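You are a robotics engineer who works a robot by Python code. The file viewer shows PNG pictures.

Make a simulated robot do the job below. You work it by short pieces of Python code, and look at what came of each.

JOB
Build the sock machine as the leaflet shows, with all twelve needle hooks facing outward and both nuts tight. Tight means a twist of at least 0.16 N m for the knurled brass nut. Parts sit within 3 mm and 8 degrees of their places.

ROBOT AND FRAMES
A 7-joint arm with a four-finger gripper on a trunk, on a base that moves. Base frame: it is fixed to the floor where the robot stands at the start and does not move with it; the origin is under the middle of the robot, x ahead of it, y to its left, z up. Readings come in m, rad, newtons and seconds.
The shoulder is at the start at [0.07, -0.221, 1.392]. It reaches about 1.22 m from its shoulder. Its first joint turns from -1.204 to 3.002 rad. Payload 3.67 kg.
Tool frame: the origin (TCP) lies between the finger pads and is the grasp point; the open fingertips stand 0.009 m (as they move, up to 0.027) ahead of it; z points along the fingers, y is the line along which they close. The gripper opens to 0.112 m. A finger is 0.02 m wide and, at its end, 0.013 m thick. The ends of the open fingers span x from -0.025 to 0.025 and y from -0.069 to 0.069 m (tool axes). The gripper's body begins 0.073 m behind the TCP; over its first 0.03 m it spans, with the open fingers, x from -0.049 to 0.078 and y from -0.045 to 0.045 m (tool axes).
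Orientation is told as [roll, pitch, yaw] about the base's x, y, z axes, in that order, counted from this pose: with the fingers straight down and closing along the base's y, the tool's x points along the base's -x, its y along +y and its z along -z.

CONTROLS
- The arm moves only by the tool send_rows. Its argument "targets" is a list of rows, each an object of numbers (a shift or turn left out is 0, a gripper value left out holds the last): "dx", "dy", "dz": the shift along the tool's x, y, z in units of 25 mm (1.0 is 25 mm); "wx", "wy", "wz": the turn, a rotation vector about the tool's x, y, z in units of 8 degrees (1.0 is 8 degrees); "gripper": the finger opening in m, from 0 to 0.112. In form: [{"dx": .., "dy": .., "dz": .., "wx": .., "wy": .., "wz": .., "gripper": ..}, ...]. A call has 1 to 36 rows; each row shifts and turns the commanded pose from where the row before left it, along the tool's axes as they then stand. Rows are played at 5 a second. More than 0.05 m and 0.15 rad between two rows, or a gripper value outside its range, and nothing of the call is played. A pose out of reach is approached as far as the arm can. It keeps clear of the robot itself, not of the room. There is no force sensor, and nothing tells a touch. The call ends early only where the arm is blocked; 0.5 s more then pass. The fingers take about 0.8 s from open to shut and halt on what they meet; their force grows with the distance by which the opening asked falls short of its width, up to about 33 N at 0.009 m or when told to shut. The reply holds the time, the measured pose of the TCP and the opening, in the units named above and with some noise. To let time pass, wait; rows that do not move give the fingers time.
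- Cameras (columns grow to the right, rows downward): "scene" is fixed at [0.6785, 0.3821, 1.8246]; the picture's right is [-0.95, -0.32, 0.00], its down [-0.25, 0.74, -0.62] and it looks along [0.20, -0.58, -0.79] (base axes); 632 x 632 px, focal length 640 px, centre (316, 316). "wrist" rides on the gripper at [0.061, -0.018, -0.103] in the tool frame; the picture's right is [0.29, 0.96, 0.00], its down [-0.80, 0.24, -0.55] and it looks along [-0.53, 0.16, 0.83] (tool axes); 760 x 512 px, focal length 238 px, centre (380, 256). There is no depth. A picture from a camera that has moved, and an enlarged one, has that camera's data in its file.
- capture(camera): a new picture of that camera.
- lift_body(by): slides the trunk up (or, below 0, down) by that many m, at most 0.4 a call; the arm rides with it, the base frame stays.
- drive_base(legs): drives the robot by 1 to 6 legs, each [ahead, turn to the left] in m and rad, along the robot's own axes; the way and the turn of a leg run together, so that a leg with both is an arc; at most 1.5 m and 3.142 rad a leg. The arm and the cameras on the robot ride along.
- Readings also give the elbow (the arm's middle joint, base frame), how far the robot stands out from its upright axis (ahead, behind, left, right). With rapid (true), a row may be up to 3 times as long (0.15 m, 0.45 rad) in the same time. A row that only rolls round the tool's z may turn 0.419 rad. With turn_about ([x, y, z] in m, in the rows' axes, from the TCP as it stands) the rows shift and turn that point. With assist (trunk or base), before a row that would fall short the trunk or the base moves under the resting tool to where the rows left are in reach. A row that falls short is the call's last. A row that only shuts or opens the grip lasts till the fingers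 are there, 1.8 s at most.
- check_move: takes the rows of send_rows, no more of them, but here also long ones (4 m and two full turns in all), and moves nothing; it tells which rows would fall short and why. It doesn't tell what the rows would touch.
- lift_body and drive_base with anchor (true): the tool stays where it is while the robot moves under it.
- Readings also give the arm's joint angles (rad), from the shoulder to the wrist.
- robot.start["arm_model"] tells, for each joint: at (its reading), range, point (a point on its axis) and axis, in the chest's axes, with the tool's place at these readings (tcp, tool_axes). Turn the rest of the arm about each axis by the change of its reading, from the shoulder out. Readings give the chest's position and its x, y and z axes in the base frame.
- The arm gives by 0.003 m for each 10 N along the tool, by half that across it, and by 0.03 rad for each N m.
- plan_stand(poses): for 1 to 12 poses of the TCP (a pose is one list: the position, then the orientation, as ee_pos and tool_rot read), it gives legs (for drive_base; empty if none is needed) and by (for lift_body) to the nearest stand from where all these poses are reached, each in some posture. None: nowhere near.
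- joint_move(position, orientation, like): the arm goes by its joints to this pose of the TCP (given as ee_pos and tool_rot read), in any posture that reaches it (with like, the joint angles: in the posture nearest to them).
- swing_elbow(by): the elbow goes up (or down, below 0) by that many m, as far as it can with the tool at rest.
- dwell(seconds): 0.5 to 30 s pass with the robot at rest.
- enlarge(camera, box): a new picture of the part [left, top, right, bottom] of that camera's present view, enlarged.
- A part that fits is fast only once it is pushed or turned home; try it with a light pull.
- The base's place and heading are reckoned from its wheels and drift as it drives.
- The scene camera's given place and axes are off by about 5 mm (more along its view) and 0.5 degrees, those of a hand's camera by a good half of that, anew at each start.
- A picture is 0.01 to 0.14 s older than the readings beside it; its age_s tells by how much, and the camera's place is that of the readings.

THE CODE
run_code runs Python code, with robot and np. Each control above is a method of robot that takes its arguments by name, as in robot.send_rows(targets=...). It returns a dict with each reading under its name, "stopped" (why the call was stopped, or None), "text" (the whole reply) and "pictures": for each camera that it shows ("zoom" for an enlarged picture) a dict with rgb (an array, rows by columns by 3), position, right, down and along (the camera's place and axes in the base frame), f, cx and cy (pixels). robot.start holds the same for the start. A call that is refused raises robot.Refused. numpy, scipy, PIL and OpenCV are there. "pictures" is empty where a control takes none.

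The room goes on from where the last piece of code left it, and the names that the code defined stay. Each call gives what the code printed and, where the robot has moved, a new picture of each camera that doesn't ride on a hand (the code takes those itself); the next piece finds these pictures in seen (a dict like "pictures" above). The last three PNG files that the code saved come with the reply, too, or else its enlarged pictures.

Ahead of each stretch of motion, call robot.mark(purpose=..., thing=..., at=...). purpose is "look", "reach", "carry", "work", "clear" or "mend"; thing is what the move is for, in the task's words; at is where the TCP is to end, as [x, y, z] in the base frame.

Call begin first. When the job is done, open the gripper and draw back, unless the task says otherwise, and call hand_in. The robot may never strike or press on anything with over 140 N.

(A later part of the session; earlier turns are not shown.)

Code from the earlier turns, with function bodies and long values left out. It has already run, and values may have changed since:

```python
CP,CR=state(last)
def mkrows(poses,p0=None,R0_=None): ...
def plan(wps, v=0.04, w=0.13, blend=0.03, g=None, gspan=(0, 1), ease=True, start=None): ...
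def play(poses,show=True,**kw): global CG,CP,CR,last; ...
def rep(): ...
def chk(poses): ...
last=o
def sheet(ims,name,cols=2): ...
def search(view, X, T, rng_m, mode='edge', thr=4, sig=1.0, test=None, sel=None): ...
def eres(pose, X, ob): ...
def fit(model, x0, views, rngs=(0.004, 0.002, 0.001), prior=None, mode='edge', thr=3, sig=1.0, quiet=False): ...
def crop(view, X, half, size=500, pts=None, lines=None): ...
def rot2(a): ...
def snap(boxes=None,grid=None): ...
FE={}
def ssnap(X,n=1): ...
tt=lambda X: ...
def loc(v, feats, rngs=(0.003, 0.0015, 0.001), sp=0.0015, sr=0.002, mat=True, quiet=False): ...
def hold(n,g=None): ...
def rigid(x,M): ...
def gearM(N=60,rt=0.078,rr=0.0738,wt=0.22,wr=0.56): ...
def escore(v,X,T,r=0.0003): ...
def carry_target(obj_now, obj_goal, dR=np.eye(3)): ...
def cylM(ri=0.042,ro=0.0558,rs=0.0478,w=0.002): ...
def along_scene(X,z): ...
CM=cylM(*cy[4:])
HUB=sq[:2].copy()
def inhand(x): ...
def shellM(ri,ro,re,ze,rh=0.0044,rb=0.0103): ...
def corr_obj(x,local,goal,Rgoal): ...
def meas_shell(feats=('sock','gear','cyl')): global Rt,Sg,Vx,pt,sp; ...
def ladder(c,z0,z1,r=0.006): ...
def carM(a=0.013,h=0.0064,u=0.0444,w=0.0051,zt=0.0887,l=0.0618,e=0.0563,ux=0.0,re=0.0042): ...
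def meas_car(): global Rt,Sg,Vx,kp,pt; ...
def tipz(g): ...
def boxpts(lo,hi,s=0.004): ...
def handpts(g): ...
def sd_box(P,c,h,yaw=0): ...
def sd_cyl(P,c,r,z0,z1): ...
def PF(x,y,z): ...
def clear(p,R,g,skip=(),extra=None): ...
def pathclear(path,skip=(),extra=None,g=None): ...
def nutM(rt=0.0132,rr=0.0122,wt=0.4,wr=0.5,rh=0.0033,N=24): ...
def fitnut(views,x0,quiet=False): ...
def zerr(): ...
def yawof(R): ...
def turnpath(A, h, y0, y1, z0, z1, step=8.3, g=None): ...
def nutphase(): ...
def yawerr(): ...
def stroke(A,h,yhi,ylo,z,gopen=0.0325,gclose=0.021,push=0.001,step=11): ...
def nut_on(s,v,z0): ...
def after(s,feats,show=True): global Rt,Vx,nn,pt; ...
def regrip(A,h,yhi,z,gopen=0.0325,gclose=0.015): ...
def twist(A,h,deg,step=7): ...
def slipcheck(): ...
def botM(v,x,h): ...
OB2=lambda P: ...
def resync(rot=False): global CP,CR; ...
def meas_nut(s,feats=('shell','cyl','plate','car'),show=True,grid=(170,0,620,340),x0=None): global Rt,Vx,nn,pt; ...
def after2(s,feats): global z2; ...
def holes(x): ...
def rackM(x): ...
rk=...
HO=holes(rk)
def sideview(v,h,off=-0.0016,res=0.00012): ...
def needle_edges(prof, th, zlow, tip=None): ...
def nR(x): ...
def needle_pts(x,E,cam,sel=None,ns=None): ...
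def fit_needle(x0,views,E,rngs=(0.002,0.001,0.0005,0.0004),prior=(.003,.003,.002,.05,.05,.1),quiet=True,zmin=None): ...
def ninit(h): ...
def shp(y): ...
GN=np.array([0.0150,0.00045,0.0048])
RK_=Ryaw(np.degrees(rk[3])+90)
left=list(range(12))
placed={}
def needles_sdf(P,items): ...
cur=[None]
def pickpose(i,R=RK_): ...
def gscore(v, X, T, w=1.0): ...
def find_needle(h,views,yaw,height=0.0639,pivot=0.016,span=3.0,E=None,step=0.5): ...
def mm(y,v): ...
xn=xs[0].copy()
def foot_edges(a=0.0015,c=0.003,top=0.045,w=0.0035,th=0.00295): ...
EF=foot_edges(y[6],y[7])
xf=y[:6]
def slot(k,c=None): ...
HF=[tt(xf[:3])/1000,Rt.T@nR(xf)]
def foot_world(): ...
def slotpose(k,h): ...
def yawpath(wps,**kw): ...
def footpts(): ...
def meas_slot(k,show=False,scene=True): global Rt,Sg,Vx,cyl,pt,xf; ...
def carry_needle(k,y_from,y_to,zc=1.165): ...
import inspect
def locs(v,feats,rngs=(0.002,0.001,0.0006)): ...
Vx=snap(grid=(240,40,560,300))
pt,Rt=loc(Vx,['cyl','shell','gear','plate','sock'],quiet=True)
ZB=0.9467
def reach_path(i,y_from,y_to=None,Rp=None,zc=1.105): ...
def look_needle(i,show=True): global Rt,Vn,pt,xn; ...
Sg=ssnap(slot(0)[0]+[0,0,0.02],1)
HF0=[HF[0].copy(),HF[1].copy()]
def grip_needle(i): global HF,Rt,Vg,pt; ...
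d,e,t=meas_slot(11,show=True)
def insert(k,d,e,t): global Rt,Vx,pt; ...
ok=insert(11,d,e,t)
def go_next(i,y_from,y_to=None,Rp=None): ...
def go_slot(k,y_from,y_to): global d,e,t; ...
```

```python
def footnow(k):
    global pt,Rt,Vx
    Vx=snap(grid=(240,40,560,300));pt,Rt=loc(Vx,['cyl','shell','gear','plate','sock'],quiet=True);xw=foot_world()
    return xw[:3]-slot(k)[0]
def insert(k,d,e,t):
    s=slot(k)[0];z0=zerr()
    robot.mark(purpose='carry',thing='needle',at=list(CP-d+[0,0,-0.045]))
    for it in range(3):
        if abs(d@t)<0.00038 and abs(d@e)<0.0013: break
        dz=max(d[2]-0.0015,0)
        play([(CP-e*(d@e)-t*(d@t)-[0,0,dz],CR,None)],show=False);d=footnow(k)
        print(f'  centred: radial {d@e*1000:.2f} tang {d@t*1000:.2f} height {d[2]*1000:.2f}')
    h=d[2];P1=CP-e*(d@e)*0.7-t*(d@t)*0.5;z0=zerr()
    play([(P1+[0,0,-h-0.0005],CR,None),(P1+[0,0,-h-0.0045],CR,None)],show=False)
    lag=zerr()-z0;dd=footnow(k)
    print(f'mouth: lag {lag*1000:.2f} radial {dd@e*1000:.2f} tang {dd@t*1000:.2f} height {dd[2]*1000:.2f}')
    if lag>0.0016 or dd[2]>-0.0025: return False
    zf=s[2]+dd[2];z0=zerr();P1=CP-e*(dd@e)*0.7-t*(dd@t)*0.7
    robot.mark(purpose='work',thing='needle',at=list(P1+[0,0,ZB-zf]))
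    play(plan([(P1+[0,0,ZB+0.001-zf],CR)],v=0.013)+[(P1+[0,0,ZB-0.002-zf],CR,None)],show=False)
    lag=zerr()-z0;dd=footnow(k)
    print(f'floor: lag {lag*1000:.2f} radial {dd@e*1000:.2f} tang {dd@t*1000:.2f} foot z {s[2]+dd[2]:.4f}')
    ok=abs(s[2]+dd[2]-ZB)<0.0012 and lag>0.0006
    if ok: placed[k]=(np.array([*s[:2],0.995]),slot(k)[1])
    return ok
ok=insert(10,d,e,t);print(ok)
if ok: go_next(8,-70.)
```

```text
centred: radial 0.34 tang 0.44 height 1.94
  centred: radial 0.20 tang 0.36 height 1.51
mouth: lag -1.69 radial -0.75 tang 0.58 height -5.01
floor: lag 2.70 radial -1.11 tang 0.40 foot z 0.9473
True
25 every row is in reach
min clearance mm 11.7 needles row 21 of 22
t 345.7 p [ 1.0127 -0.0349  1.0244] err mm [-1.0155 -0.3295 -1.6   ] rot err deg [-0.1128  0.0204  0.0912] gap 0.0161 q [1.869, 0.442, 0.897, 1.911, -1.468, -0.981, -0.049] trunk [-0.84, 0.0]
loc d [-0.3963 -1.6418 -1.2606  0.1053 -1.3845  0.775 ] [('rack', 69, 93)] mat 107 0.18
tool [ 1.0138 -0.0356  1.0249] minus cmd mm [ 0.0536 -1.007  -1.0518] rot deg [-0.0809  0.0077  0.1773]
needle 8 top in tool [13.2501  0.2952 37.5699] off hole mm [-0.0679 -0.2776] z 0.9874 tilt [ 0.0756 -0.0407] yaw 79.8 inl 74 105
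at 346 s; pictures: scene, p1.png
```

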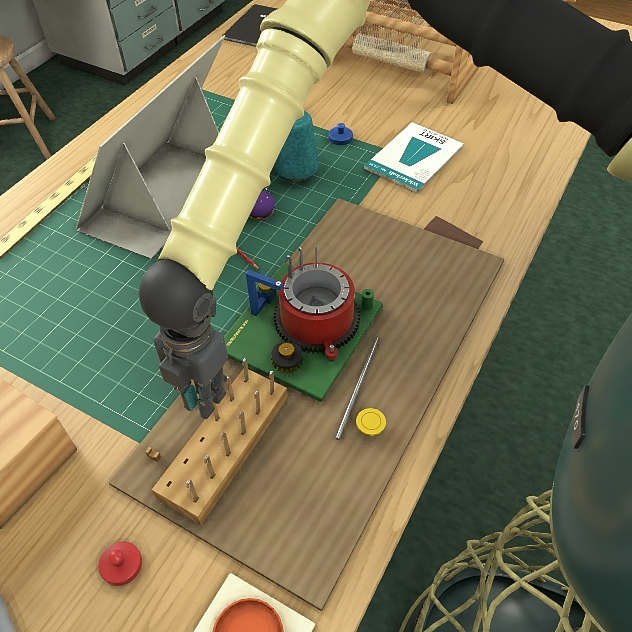

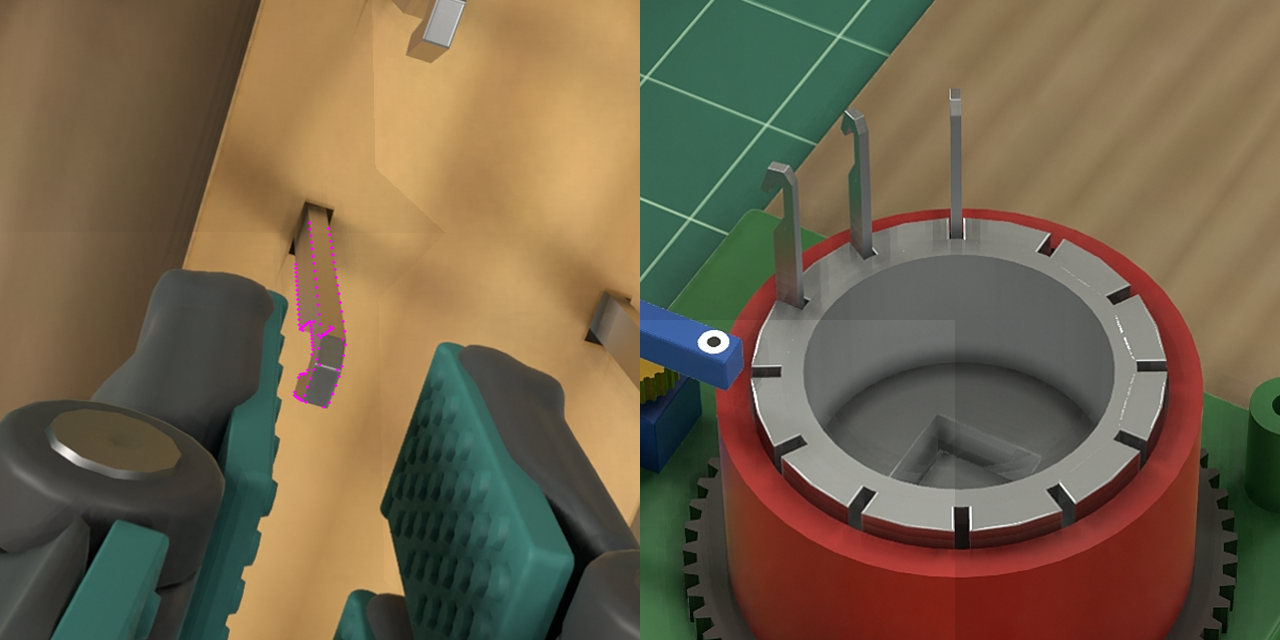

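```python
grip_needle(8)
go_slot(9,79.7,-100.2)
```

```text
top in tool before closing [14.8968  1.5783  5.6946]
t 348.1 p [ 1.0143 -0.031   0.9934] err mm [1.2401 1.7219 0.1728] rot err deg [-0.1128  0.0204  0.0912] gap 0.0031 q [1.829, 0.422, 0.88, 1.888, -1.504, -0.951, -0.031] trunk [-0.84, 0.0]
top [15.4805  0.2245  5.0489] HF [ 15.299    0.6671 101.1487] up [ 0.0019 -0.0026 -1.    ] gap []
32 every row is in reach
min clearance mm 22.7 placed row 22 of 24
t 354.8 p [ 0.9223 -0.3734  1.098 ] err mm [2.5972 0.0992 0.1692] rot err deg [-0.0935  0.0975  0.3587] gap 0.0031 q [2.398, 1.04, 0.384, 2.176, -1.47, -1.011, 2.601] trunk [-0.84, 0.0]
slot 9: radial -0.18 tangential 2.47 height 3.9 | yaw 0.32 tilt [-0.1372 -0.0616] | foot shift [-0.0514  0.0714  0.0146] inl 43/55 | cyl [0.0085 0.0148] 0.10
at 355 s; pictures: scene, p1.png
```

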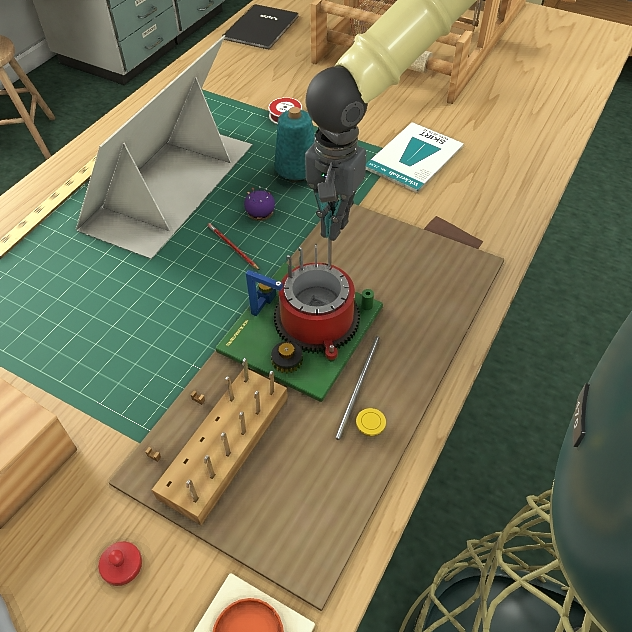

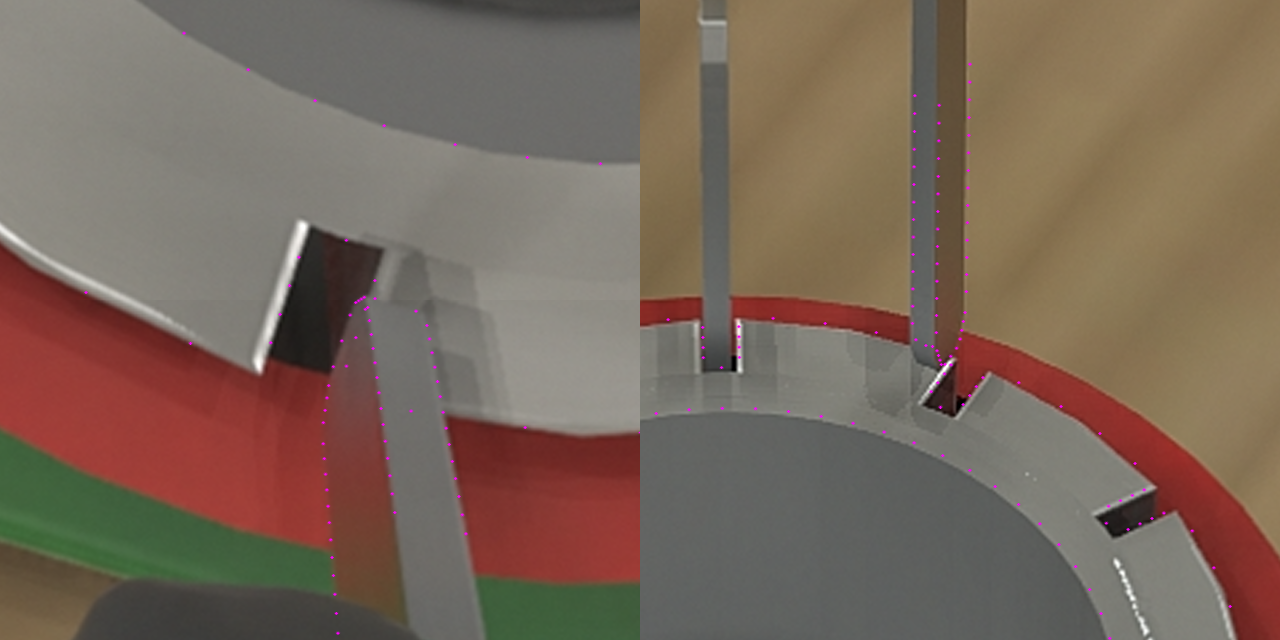

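```python
ok=insert(9,d,e,t);print(ok)
if ok: go_next(7,-100.)
```

```text
centred: radial 0.43 tang -0.13 height 1.09
mouth: lag 0.49 radial -0.38 tang -0.47 height -4.33
floor: lag 2.99 radial -0.80 tang 0.42 foot z 0.9470
True
29 every row is in reach
min clearance mm 11.7 needles row 25 of 26
t 364.5 p [ 1.0066 -0.0749  1.025 ] err mm [ 0.3683  0.9409 -1.    ] rot err deg [-0.0717  0.246  -0.081 ] gap 0.0161 q [1.904, 0.499, 0.843, 1.95, -1.471, -0.953, -0.082] trunk [-0.84, 0.0]
loc d [ 1.1949 -2.4072 -0.7444  0.3308  1.2076  1.4098] [('rack', 75, 92)] mat 158 0.25
tool [ 1.0082 -0.0768  1.0242] minus cmd mm [ 1.9848 -1.0056 -1.8073] rot deg [-0.0947  0.3051 -0.004 ]
needle 7 top in tool [13.5743  1.88   36.6424] off hole mm [ 0.015  -0.3115] z 0.9876 tilt [ 0.0688 -0.0004] yaw 79.9 inl 78 105
at 365 s; pictures: scene, p1.png
```

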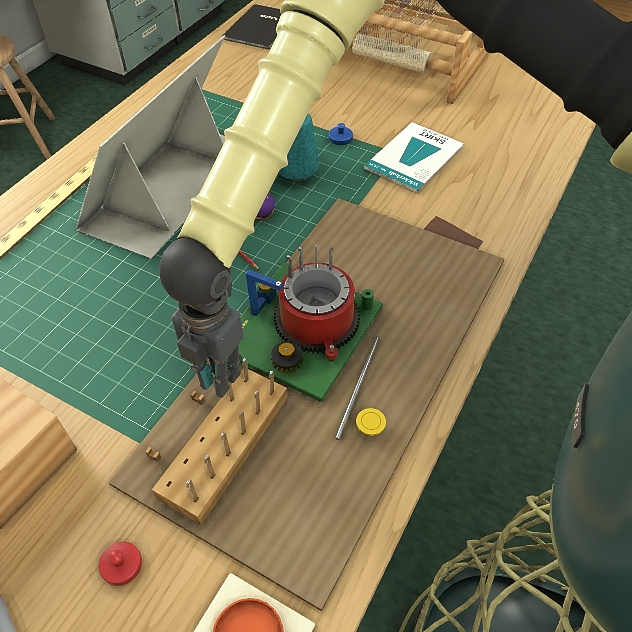

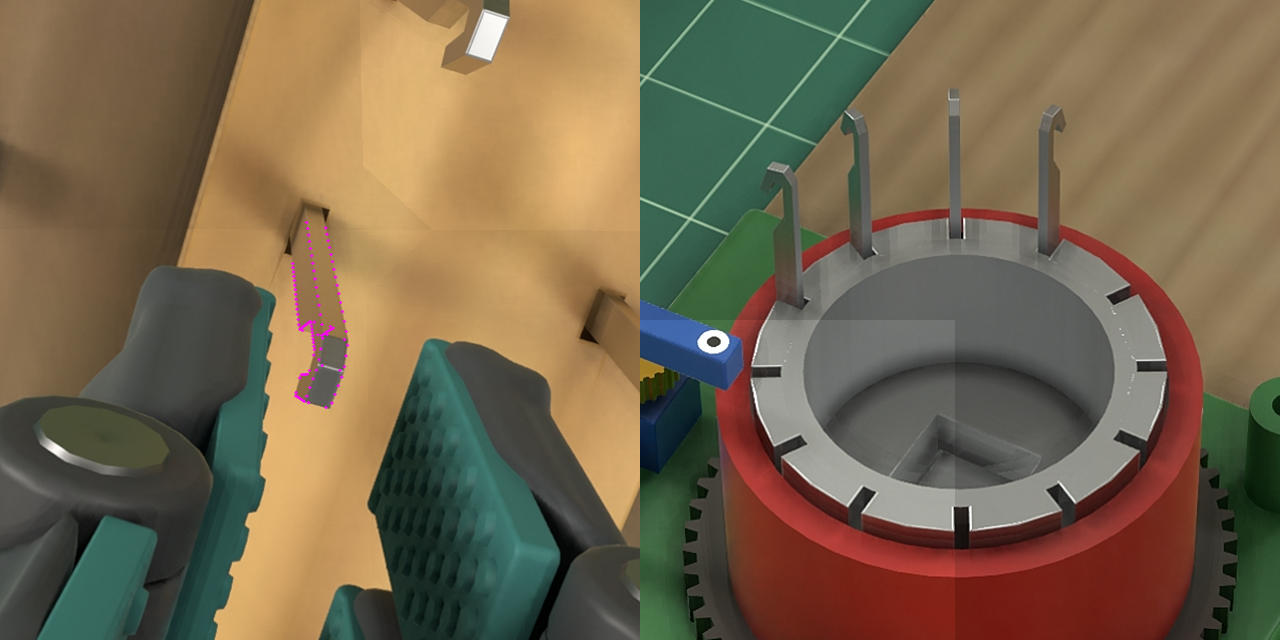

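```python
def chk2(p_):
    while len(p_)>36: p_=p_[::-1][::2][::-1]
    return chk(p_)
def go_slot(k,y_from,y_to):
    global d,e,t
    path=carry_needle(k,y_from,y_to);r=chk2(path+[(path[-1][0]-[0,0,0.025],path[-1][1],None),(path[-1][0]-[0,0,0.05],path[-1][1],None)]);pathclear(path[4:-4],extra=footpts(),g=0.003)
    robot.mark(purpose='carry',thing='needle',at=list(path[-1][0]))
    play(path)
    d,e,t=meas_slot(k,show=True);HF[0]=tt(xf[:3])/1000
grip_needle(7)
path=carry_needle(8,79.7,-130.2);print(len(path));r=chk2(path+[(path[-1][0]-[0,0,0.05],path[-1][1],None)]);print(r)
```

```text
top in tool before closing [14.5364  0.0992  5.8861]
t 366.2 p [ 1.0062 -0.0749  0.9942] err mm [ 1.2905 -0.6646  0.0385] rot err deg [-0.0263  0.1793  0.3776] gap 0.0029 q [1.866, 0.482, 0.824, 1.934, -1.51, -0.922, -0.07] trunk [-0.84, 0.0]
top [15.0125  0.151   5.7177] HF [ 14.8211   0.6671 101.8171] up [ 0.002  -0.0026 -1.    ] gap []
36
19 every row is in reach
None
at 366 s; pictures: scene, 2193_zoom.png, 2194_zoom.png, 2195_zoom.png
```

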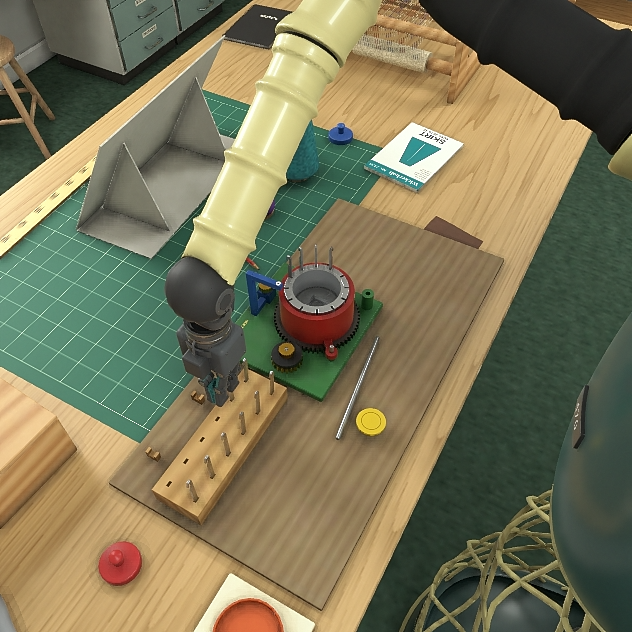

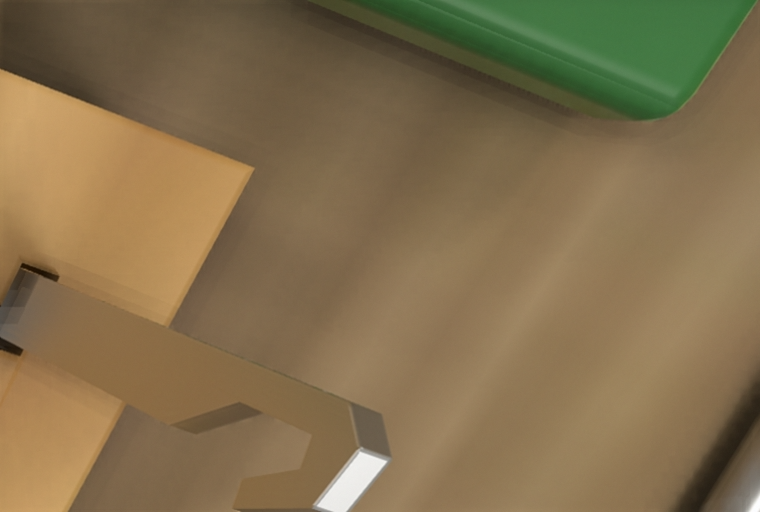

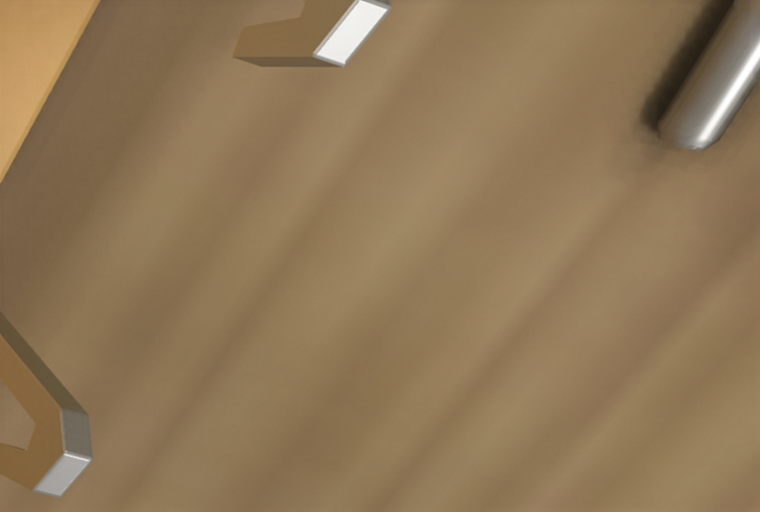

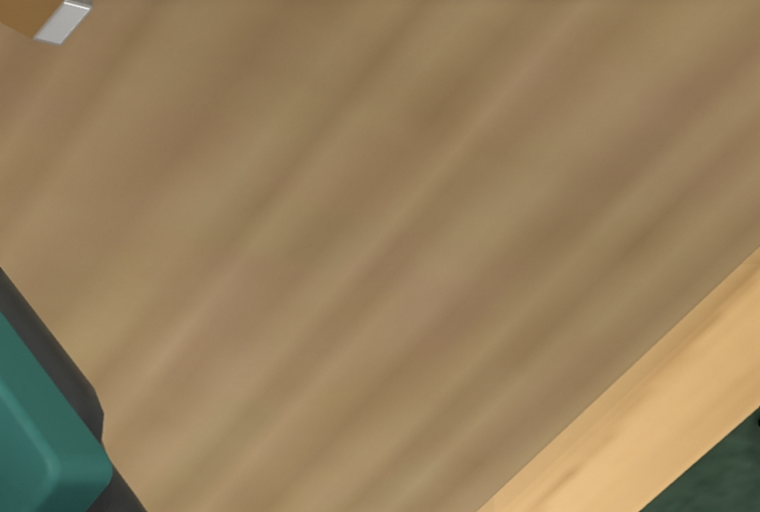

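```python
path=path[:-1];pathclear(path[4:-4],extra=footpts(),g=0.003)
robot.mark(purpose='carry',thing='needle',at=list(path[-1][0]))
play(path)
d,e,t=meas_slot(8,show=True);HF[0]=tt(xf[:3])/1000
print(last['elbow'])
```

```text
min clearance mm 22.7 placed row 26 of 27
t 373.8 p [ 0.8889 -0.3576  1.1026] err mm [ 1.1054  0.4767 -0.7824] rot err deg [-0.0076  0.2598  0.1066] gap 0.0029 q [2.564, 0.541, -0.035, 2.262, -1.122, -0.476, 2.99] trunk [-0.84, 0.0]
slot 8: radial -1.83 tangential 0.79 height 8.7 | yaw -0.04 tilt [-0.1596  0.0836] | foot shift [-0.3875  0.0308 -0.045 ] inl 43/55 | cyl [0.0144 0.0163] 0.08
[0.6917, -0.4883, 1.7468]
at 374 s; pictures: scene, p1.png
```

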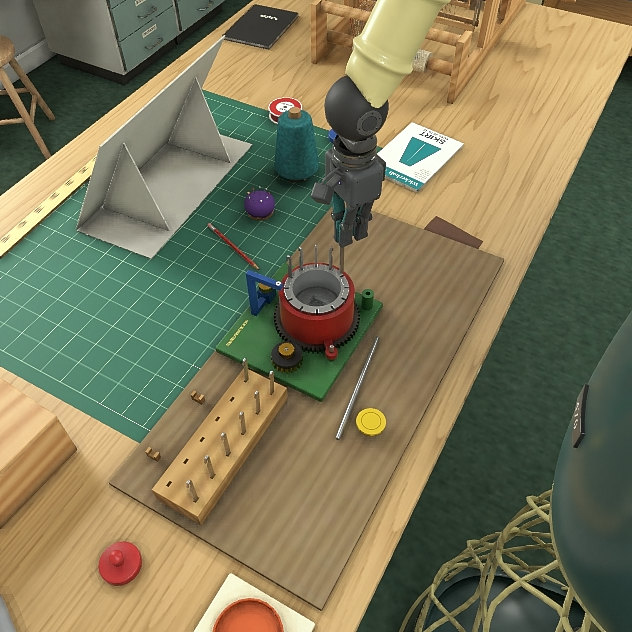

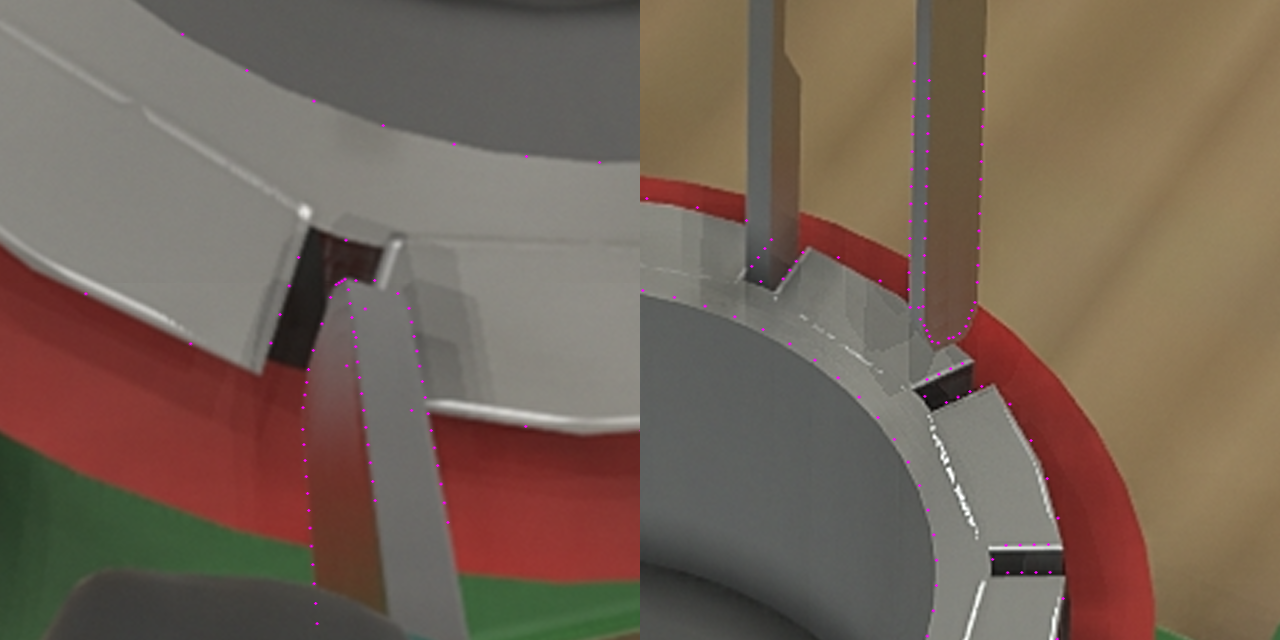

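```python
txt=robot.check_move(targets=mkrows(plan([(CP-d+[0,0,-0.047],CR)],v=0.01)))['text'];print(txt)
assert 'every row' in txt
ok=insert(8,d,e,t);print(ok);rep()
if ok: go_next(6,-130.)
```

```text
every row is in reach
  centred: radial 0.39 tang 0.10 height 1.98
mouth: lag -0.52 radial 0.44 tang 0.15 height -5.39
floor: lag 1.52 radial -0.83 tang 0.50 foot z 0.9473
True
t 376.6 p [ 0.887  -0.3584  1.0493] err mm [0.7355 0.022  1.249 ] rot err deg [ 0.1187 -0.2167 -0.0085] gap 0.0029 q [2.423, 0.333, -0.141, 2.241, -0.843, -0.195, 2.766] trunk [-0.84, 0.0]
33 every row is in reach
min clearance mm 11.7 needles row 29 of 30
t 384.8 p [ 0.9996 -0.1174  1.0244] err mm [ 0.8521 -0.2888 -1.6   ] rot err deg [0.     0.     0.1485] gap 0.0157 q [2.049, 0.45, 0.625, 1.991, -1.381, -0.768, -0.147] trunk [-0.84, 0.0]
loc d [ 0.9765 -1.6439 -0.9203  0.1869 -1.4256  1.3253] [('rack', 65, 77)] mat 216 0.3
tool [ 1.0007 -0.1189  1.0233] minus cmd mm [ 1.9063 -1.7404 -2.6718] rot deg [ 0.0509 -0.0406  0.2431]
needle 6 top in tool [12.8178  6.9506 36.1935] off hole mm [-4.6479  0.6566] z 0.9871 tilt [-0.5228 -3.2063] yaw 79.9 inl 74 105
at 385 s; pictures: scene, p1.png
```

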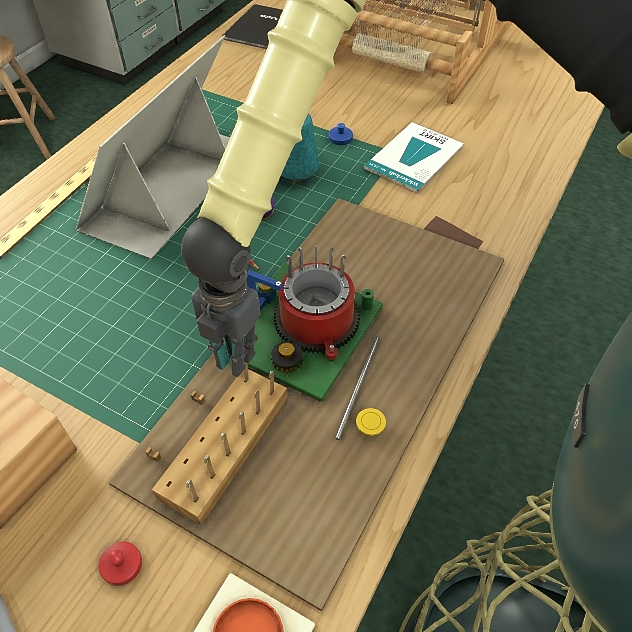

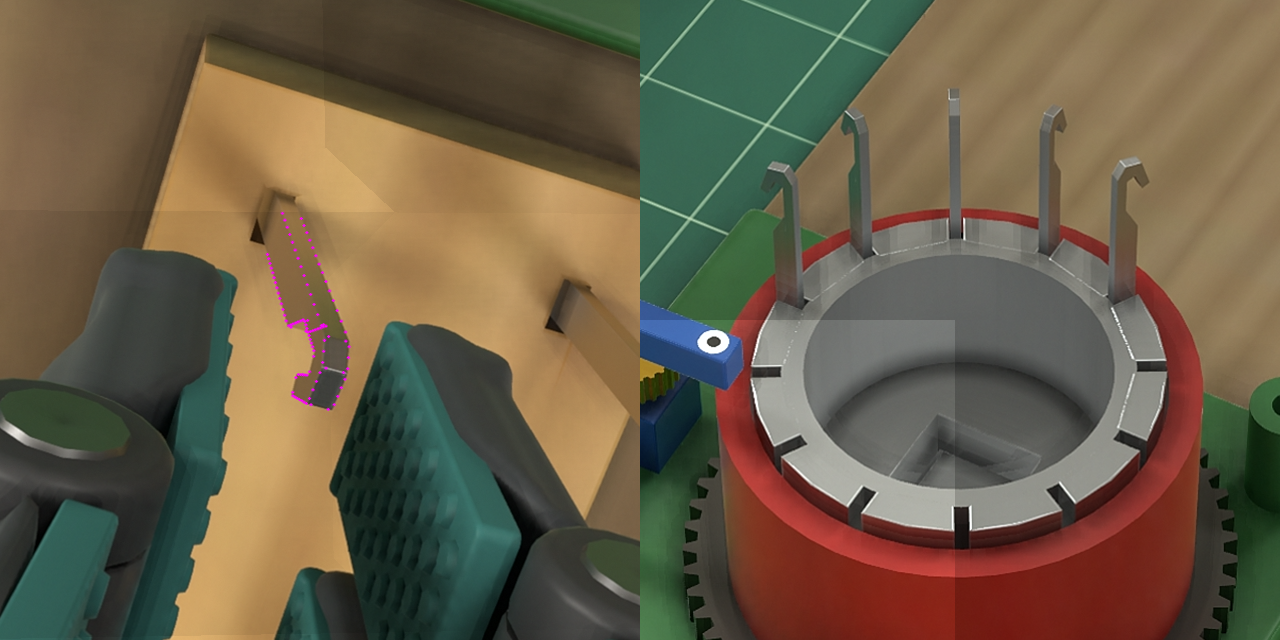

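```python
def grip_needle(i):
    global pt,Rt,Vg,HF
    ew=rot2(rk[3]+np.pi/2)[1];side=(xn[:3]-HO[i])@ew;topc=xn[:3]-ew*side
    d=tt(topc)/1000-GN;P1=CP+Rt@d;cur[0]=i;off=ew*side*0.5 if abs(side)>0.0012 else ew*0
    assert np.linalg.norm(d[:2])<0.006 and 0.025<d[2]<0.042,d
    robot.mark(purpose='reach',thing='needle',at=list(P1))
    if abs(side)>0.0012 or abs(d[1])>0.003: pre=[(np.array([*(P1+off)[:2],CP[2]-0.004]),CR,None)]
    else: pre=[]
    play(pre+[(P1+off+[0,0,0.020],CR,None),(P1+off+[0,0,0.006],CR,None),(P1+off*0.5,CR,None)],show=False)
    Vg=snap(grid=(200,20,600,330));pt,Rt=loc(Vg,['rack'],sp=0.002,rngs=(0.003,0.002,0.001,0.0006),quiet=True)
    top=tt(topc);print('upright top in tool before closing',top)
    P2=CP+Rt@np.array([0,top[1]/1000-GN[1],0]) if abs(top[1]-GN[1]*1000)>0.7 else CP.copy()
    play([(P2,CR,0.0),(P2,CR,None),(P2,CR,None)] if np.linalg.norm(P2-CP)>1e-5 else hold(1,0.0)+hold(1),show=False)
    for _ in range(3):
        if last['finger_gap']>0.0042: play(hold(1),show=False)
    rep()
    Vg=snap(grid=(200,20,600,330));pt,Rt=loc(Vg,['rack'],sp=0.002,rngs=(0.003,0.002,0.001,0.0006),quiet=True)
    top=tt(topc)/1000;up=Rt.T@nR(xn)[:,2]
    foot=top-up*0.0961;foot[1]=HF0[0][1]
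    z=np.array([up[0],HF0[1][1,2],up[2]]);z/=np.linalg.norm(z)
    u=Rt.T@nR(xn)[:,0];u=np.array([np.sign(u[0]),np.sign(u[0])*0.0104,0]);u-=z*(u@z);u/=np.linalg.norm(u)
    HF=[foot,np.stack([u,np.cross(z,u),z],1)]
    print('top',top*1000,'HF',HF[0]*1000,'up',z)
    left.remove(i);cur[0]=None
    ok=0.002<last['finger_gap']<0.0042 and abs(top[1]-GN[1])<0.0016
    if not ok: sheet([crop(Vg,HO[i]+[0,0,0.02],0.04,640)],'p1.png',1)
    return ok
if grip_needle(6): go_slot(7,79.7,199.8)
```

```text
upright top in tool before closing [15.6221 -0.9604  5.2322]
t 387.4 p [ 0.9986 -0.1143  0.9931] err mm [ 1.0006  0.3748 -1.5072] rot err deg [0.     0.     0.1485] gap 0.0032 q [2.002, 0.426, 0.609, 1.972, -1.424, -0.733, -0.112] trunk [-0.84, 0.0]
top [15.9543  0.1389  5.0204] HF [ 15.9183   0.6671 100.9688] up [ 0.0004 -0.0026 -1.    ]
27 every row is in reach
min clearance mm 22.7 placed row 15 of 17
t 392.9 p [ 0.8662 -0.3287  1.0969] err mm [-0.499   0.7467 -0.7755] rot err deg [-0.0594  0.062   0.0262] gap 0.0032 q [2.314, 1.129, 0.527, 2.325, -1.585, -1.119, -2.457] trunk [-0.84, 0.0]
slot 7: radial -1.35 tangential 0.03 height 3.6 | yaw -0.13 tilt [-0.0681 -0.1731] | foot shift [-0.0348  0.0963  0.0042] inl 40/55 | cyl [0.0175 0.0022] 0.06
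at 393 s; pictures: scene, p1.png
```

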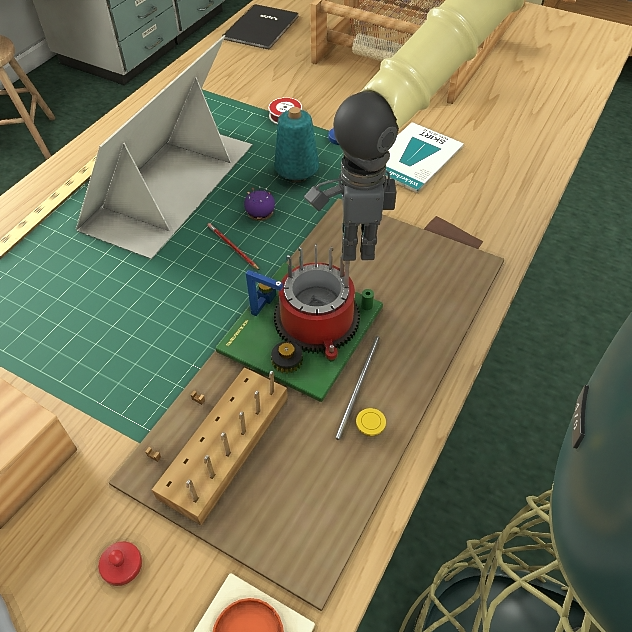

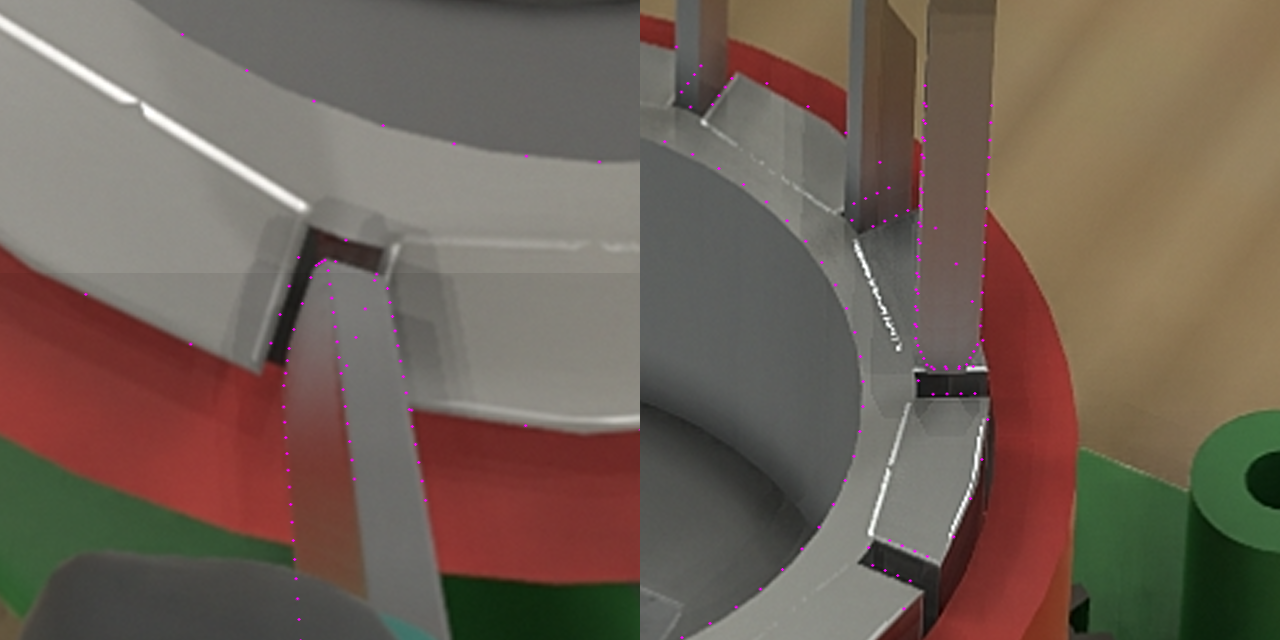

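```python
ok=insert(7,d,e,t);print(ok)
if ok: go_next(5,199.8)
```

```text
centred: radial -0.25 tang 0.80 height 1.14
  centred: radial -0.06 tang -0.35 height 1.44
mouth: lag 1.14 radial -0.18 tang 0.17 height -4.70
floor: lag 0.41 radial 0.01 tang -0.42 foot z 0.9471
False
at 396 s; pictures: scene, 2388_zoom.png, 2389_zoom.png, 2390_zoom.png
```

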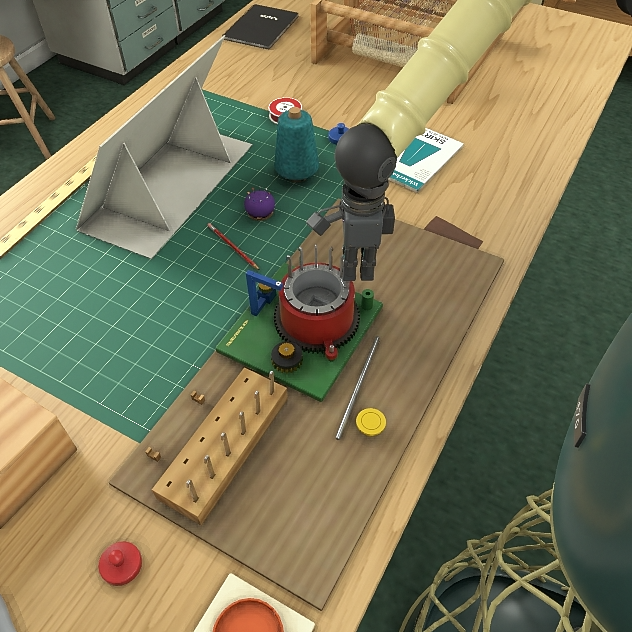

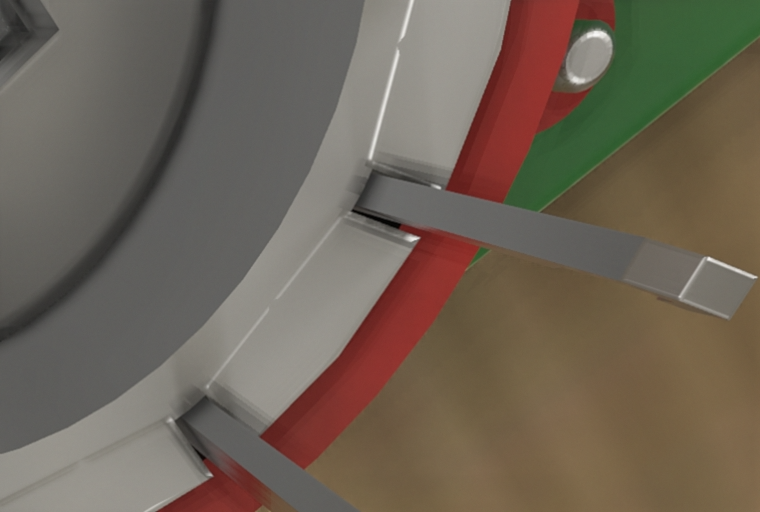

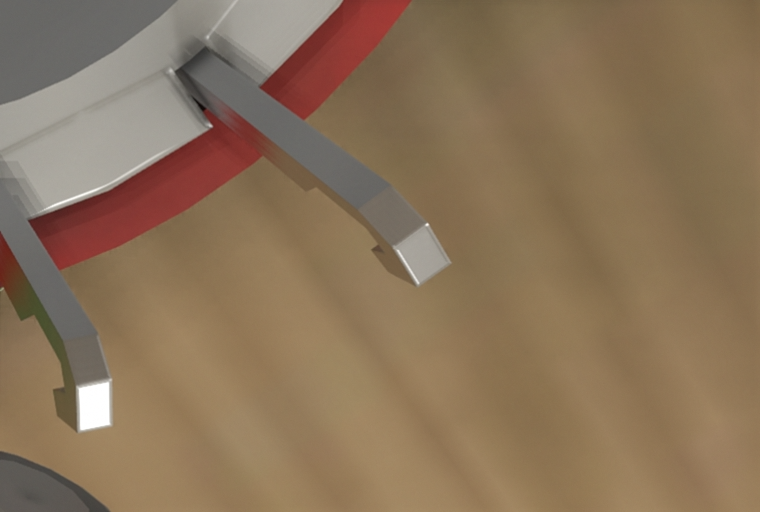

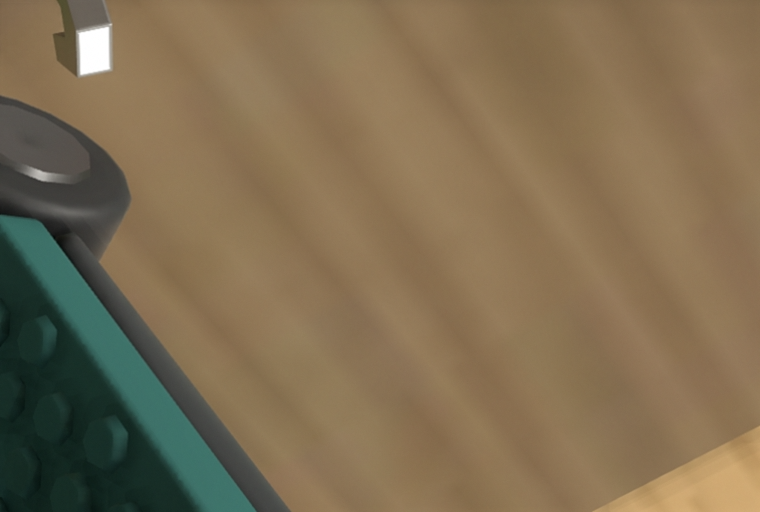

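```python
placed[7]=(np.array([*slot(7)[0][:2],0.995]),slot(7)[1])
src=inspect.getsource(insert).replace("and lag>0.0006","").replace("abs(d@t)<0.00038 and abs(d@e)<0.0013","abs(d@t)<0.00042 and abs(d@e)<0.0018")
exec(src)
go_next(5,199.8)
```

```text
22 every row is in reach
min clearance mm 11.7 needles row 18 of 19
t 401.5 p [0.9884 0.1006 1.0237] err mm [ 1.2908  2.4634 -2.3   ] rot err deg [ 0.1333  0.0922 -0.0806] gap 0.016 q [1.932, 0.141, 0.85, 1.834, -1.316, -0.86, 0.07] trunk [-0.84, 0.0]
loc d [ 0.435  -1.2927  0.3329 -0.7331  0.3368  0.4872] [('rack', 82, 87)] mat 0 
tool [0.9888 0.0975 1.024 ] minus cmd mm [ 1.7309 -0.6189 -2.0483] rot deg [-0.0089  0.2426  0.0267]
needle 5 top in tool [13.3805  1.54   36.7316] off hole mm [0.1767 0.2578] z 0.9872 tilt [-0.1481  0.0023] yaw 79.7 inl 83 105
at 402 s; pictures: scene, p1.png
```

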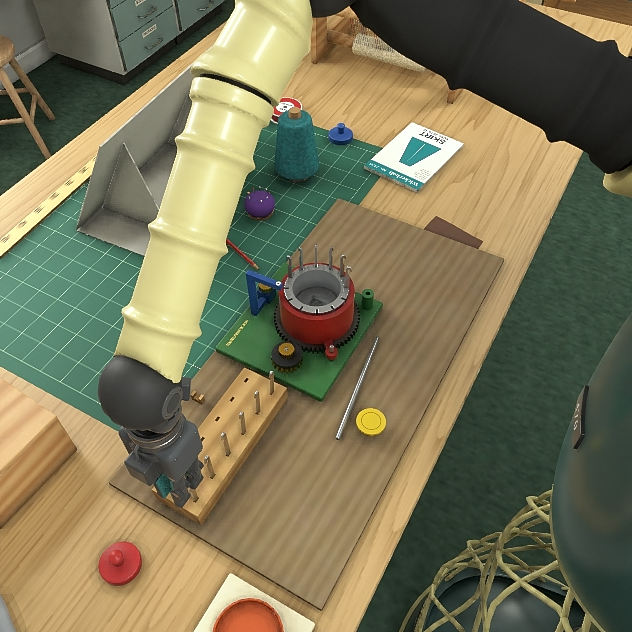

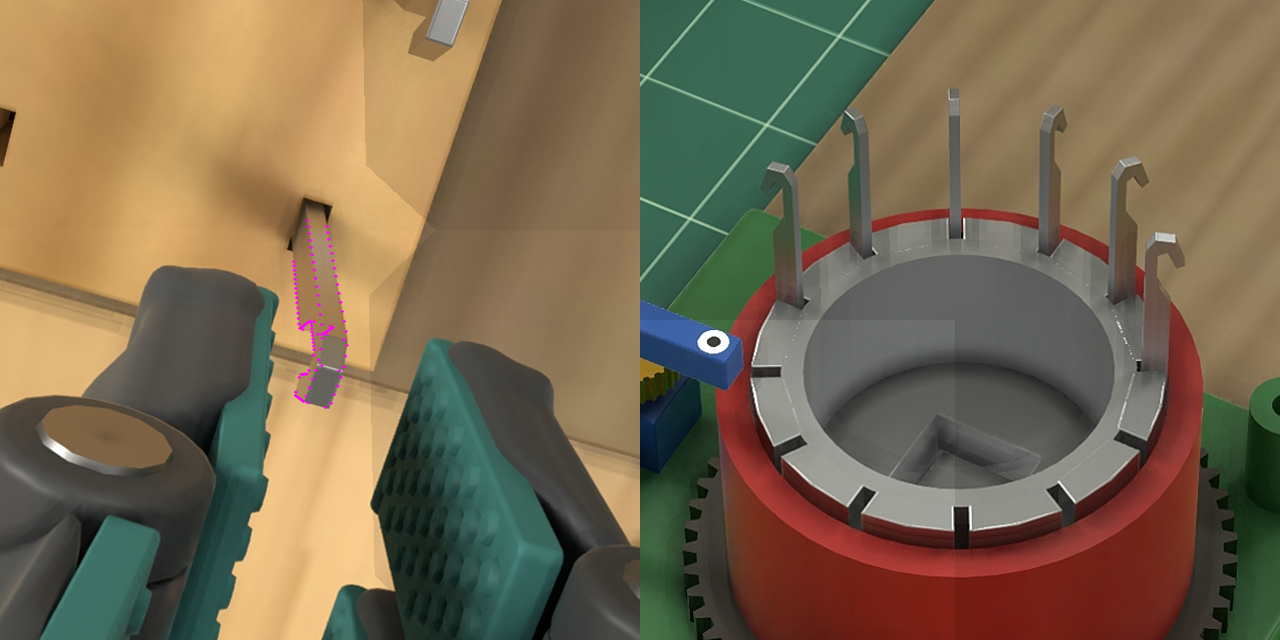

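```python
if grip_needle(5): go_slot(6,79.7,169.8)
```

```text
upright top in tool before closing [14.9763  0.5538  5.4096]
t 403.3 p [0.987  0.1013 0.9926] err mm [ 0.9362  1.3579 -1.4717] rot err deg [0.1332 0.0923 0.034 ] gap 0.0034 q [1.895, 0.119, 0.822, 1.813, -1.347, -0.827, 0.087] trunk [-0.84, 0.0]
top [14.9326  0.8193  4.96  ] HF [ 15.24     0.6671 101.0588] up [-0.0032 -0.0026 -1.    ]
23 every row is in reach
min clearance mm 22.7 placed row 11 of 13
t 408.0 p [ 0.8645 -0.2931  1.0984] err mm [-0.1443  0.8562  0.5768] rot err deg [ 0.1342 -0.0344 -0.0651] gap 0.0034 q [2.185, 1.105, 0.675, 2.342, -1.604, -1.148, -1.85] trunk [-0.84, 0.0]
slot 6: radial -2.59 tangential -0.63 height 3.3 | yaw -0.08 tilt [ 0.0969 -0.2455] | foot shift [-1.2073 -0.2172 -0.0481] inl 29/55 | cyl [ 0.0171 -0.0085] 0.04
at 408 s; pictures: scene, p1.png
```

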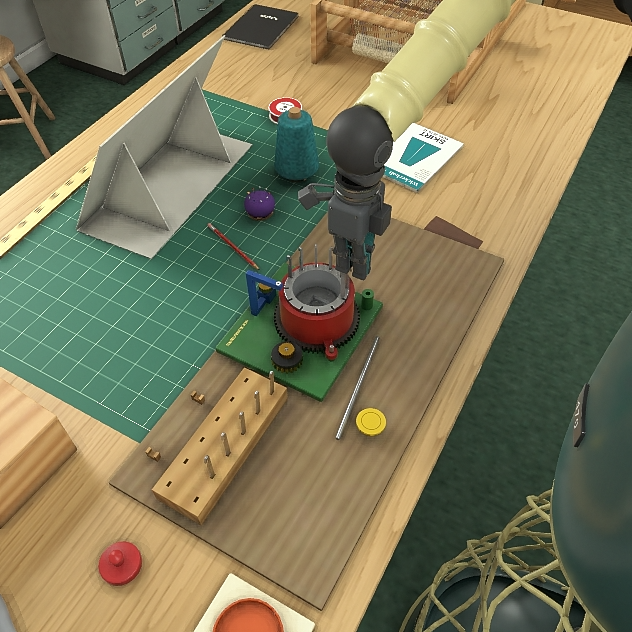

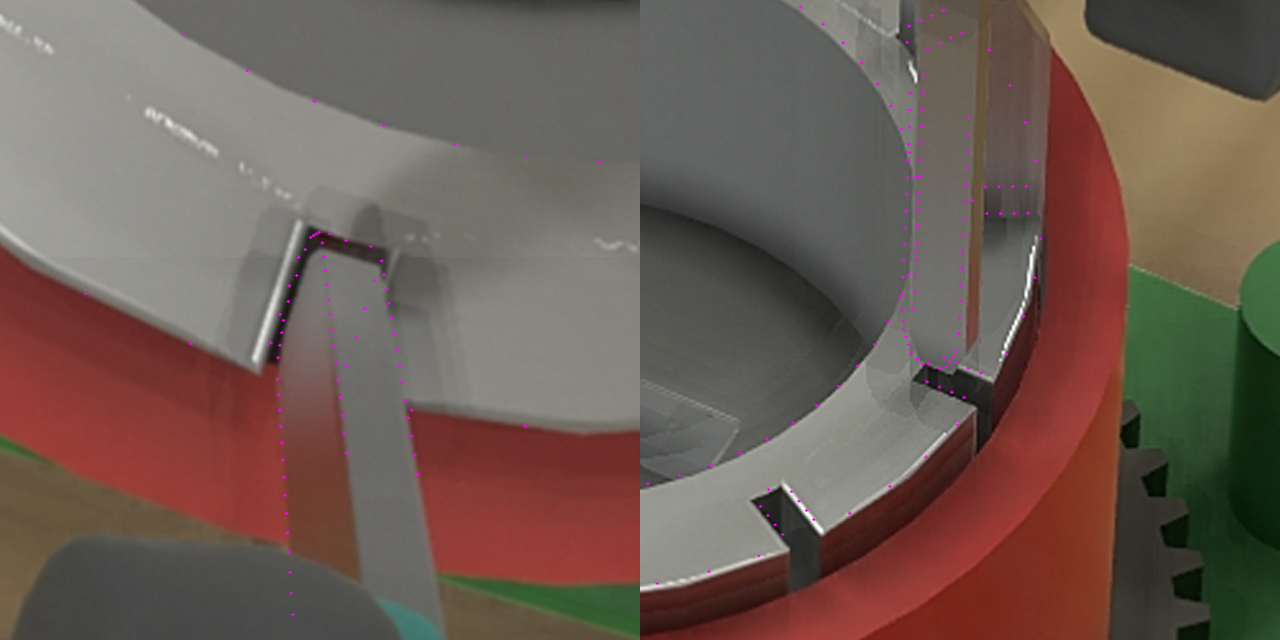

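```python
HF[0]=np.array([0.01524,0.000667,0.10106])
def meas_slot(k,show=False,scene=True):
    global pt,Rt,Vx,Sg,xf,cyl
    Vx=snap(grid=(240,40,560,300));pt,Rt=loc(Vx,['cyl','shell','gear','plate','sock'],quiet=True)
    c=FE['cyl']['x']
    y=fit(lambda y,v:rigid([y[0],y[1],c[2],c[3],c[4],y[2]],CM),[c[0],c[1],c[5]],[Vx],rngs=(0.001,0.0005,0.0003),prior=[.001,.001,.02],quiet=True)
    cyl=np.array([y[0],y[1],c[2],c[3],c[4],y[2]])
    x0=foot_world();eu=nR(x0)[:,0];ew=nR(x0)[:,1]
    def mk(y): return np.array([*(x0[:3]+eu*y[0]+ew*y[1]+[0,0,y[2]]),x0[3]-eu[1]*y[3],x0[4]+eu[0]*y[3],x0[5]])
    S=needle_pts(x0,EF,Vx.pose()[0])[1:];best=None
    for u0 in (0,-0.0006,0.0006,-0.0012,0.0012,-0.002,0.002,-0.003,0.003):
        y=fit(lambda y,v:needle_pts(mk(y),EF,v.pose()[0],*S)[0],[u0,0,0,-u0/0.085*0],[Vx],rngs=(0.0005,0.0003),prior=[.002,.0004,.0003,.01],sig=0.8,quiet=True)
        X,T=needle_pts(mk(y),EF,Vx.pose()[0],*S)[0];ob=search(Vx,X,T,0.0003,sig=0.8);ni=int((np.abs(eres(Vx.pose(),X,ob))<1).sum())
        sc=ni-2000*abs(y[0])-8000*abs(y[1])
        if best is None or sc>best[0]: best=(sc,ni,y,X)
    _,ni,y,X=best
    xf=mk(y);s,a=slot(k,cyl);e,t=rot2(a);d=xf[:3]-s
    print(f'slot {k}: radial {d@e*1000:.2f} tangential {d@t*1000:.2f} height {d[2]*1000:.1f} | yaw {np.degrees((xf[5]-a+np.pi)%(2*np.pi)-np.pi):.2f} tilt {np.degrees(xf[3:5])} | foot shift {y[:3]*1000} inl {ni}/{len(X)} | cyl {(cyl[:2]-c[:2])*1000} {np.degrees(cyl[5]-c[5]):.2f}')
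    if show:
        P=np.concatenate([X,rigid(cyl,CM)[0]]);ims=[crop(Vx,s,0.016,640,pts=P)]
        if scene: Sg=ssnap(s);ims.append(crop(Sg,s+[0,0,0.01],0.035,640,pts=P))
        sheet(ims,'p1.png')
    return d,e,t
d,e,t=meas_slot(6,show=True);HF[0]=tt(xf[:3])/1000
```

```text
slot 6: radial -1.76 tangential -0.36 height 3.4 | yaw -0.08 tilt [0.1697 0.1492] | foot shift [-0.3772  0.0533  0.0151] inl 40/55 | cyl [ 0.0171 -0.0081] 0.04
at 408 s; pictures: p1.png
```

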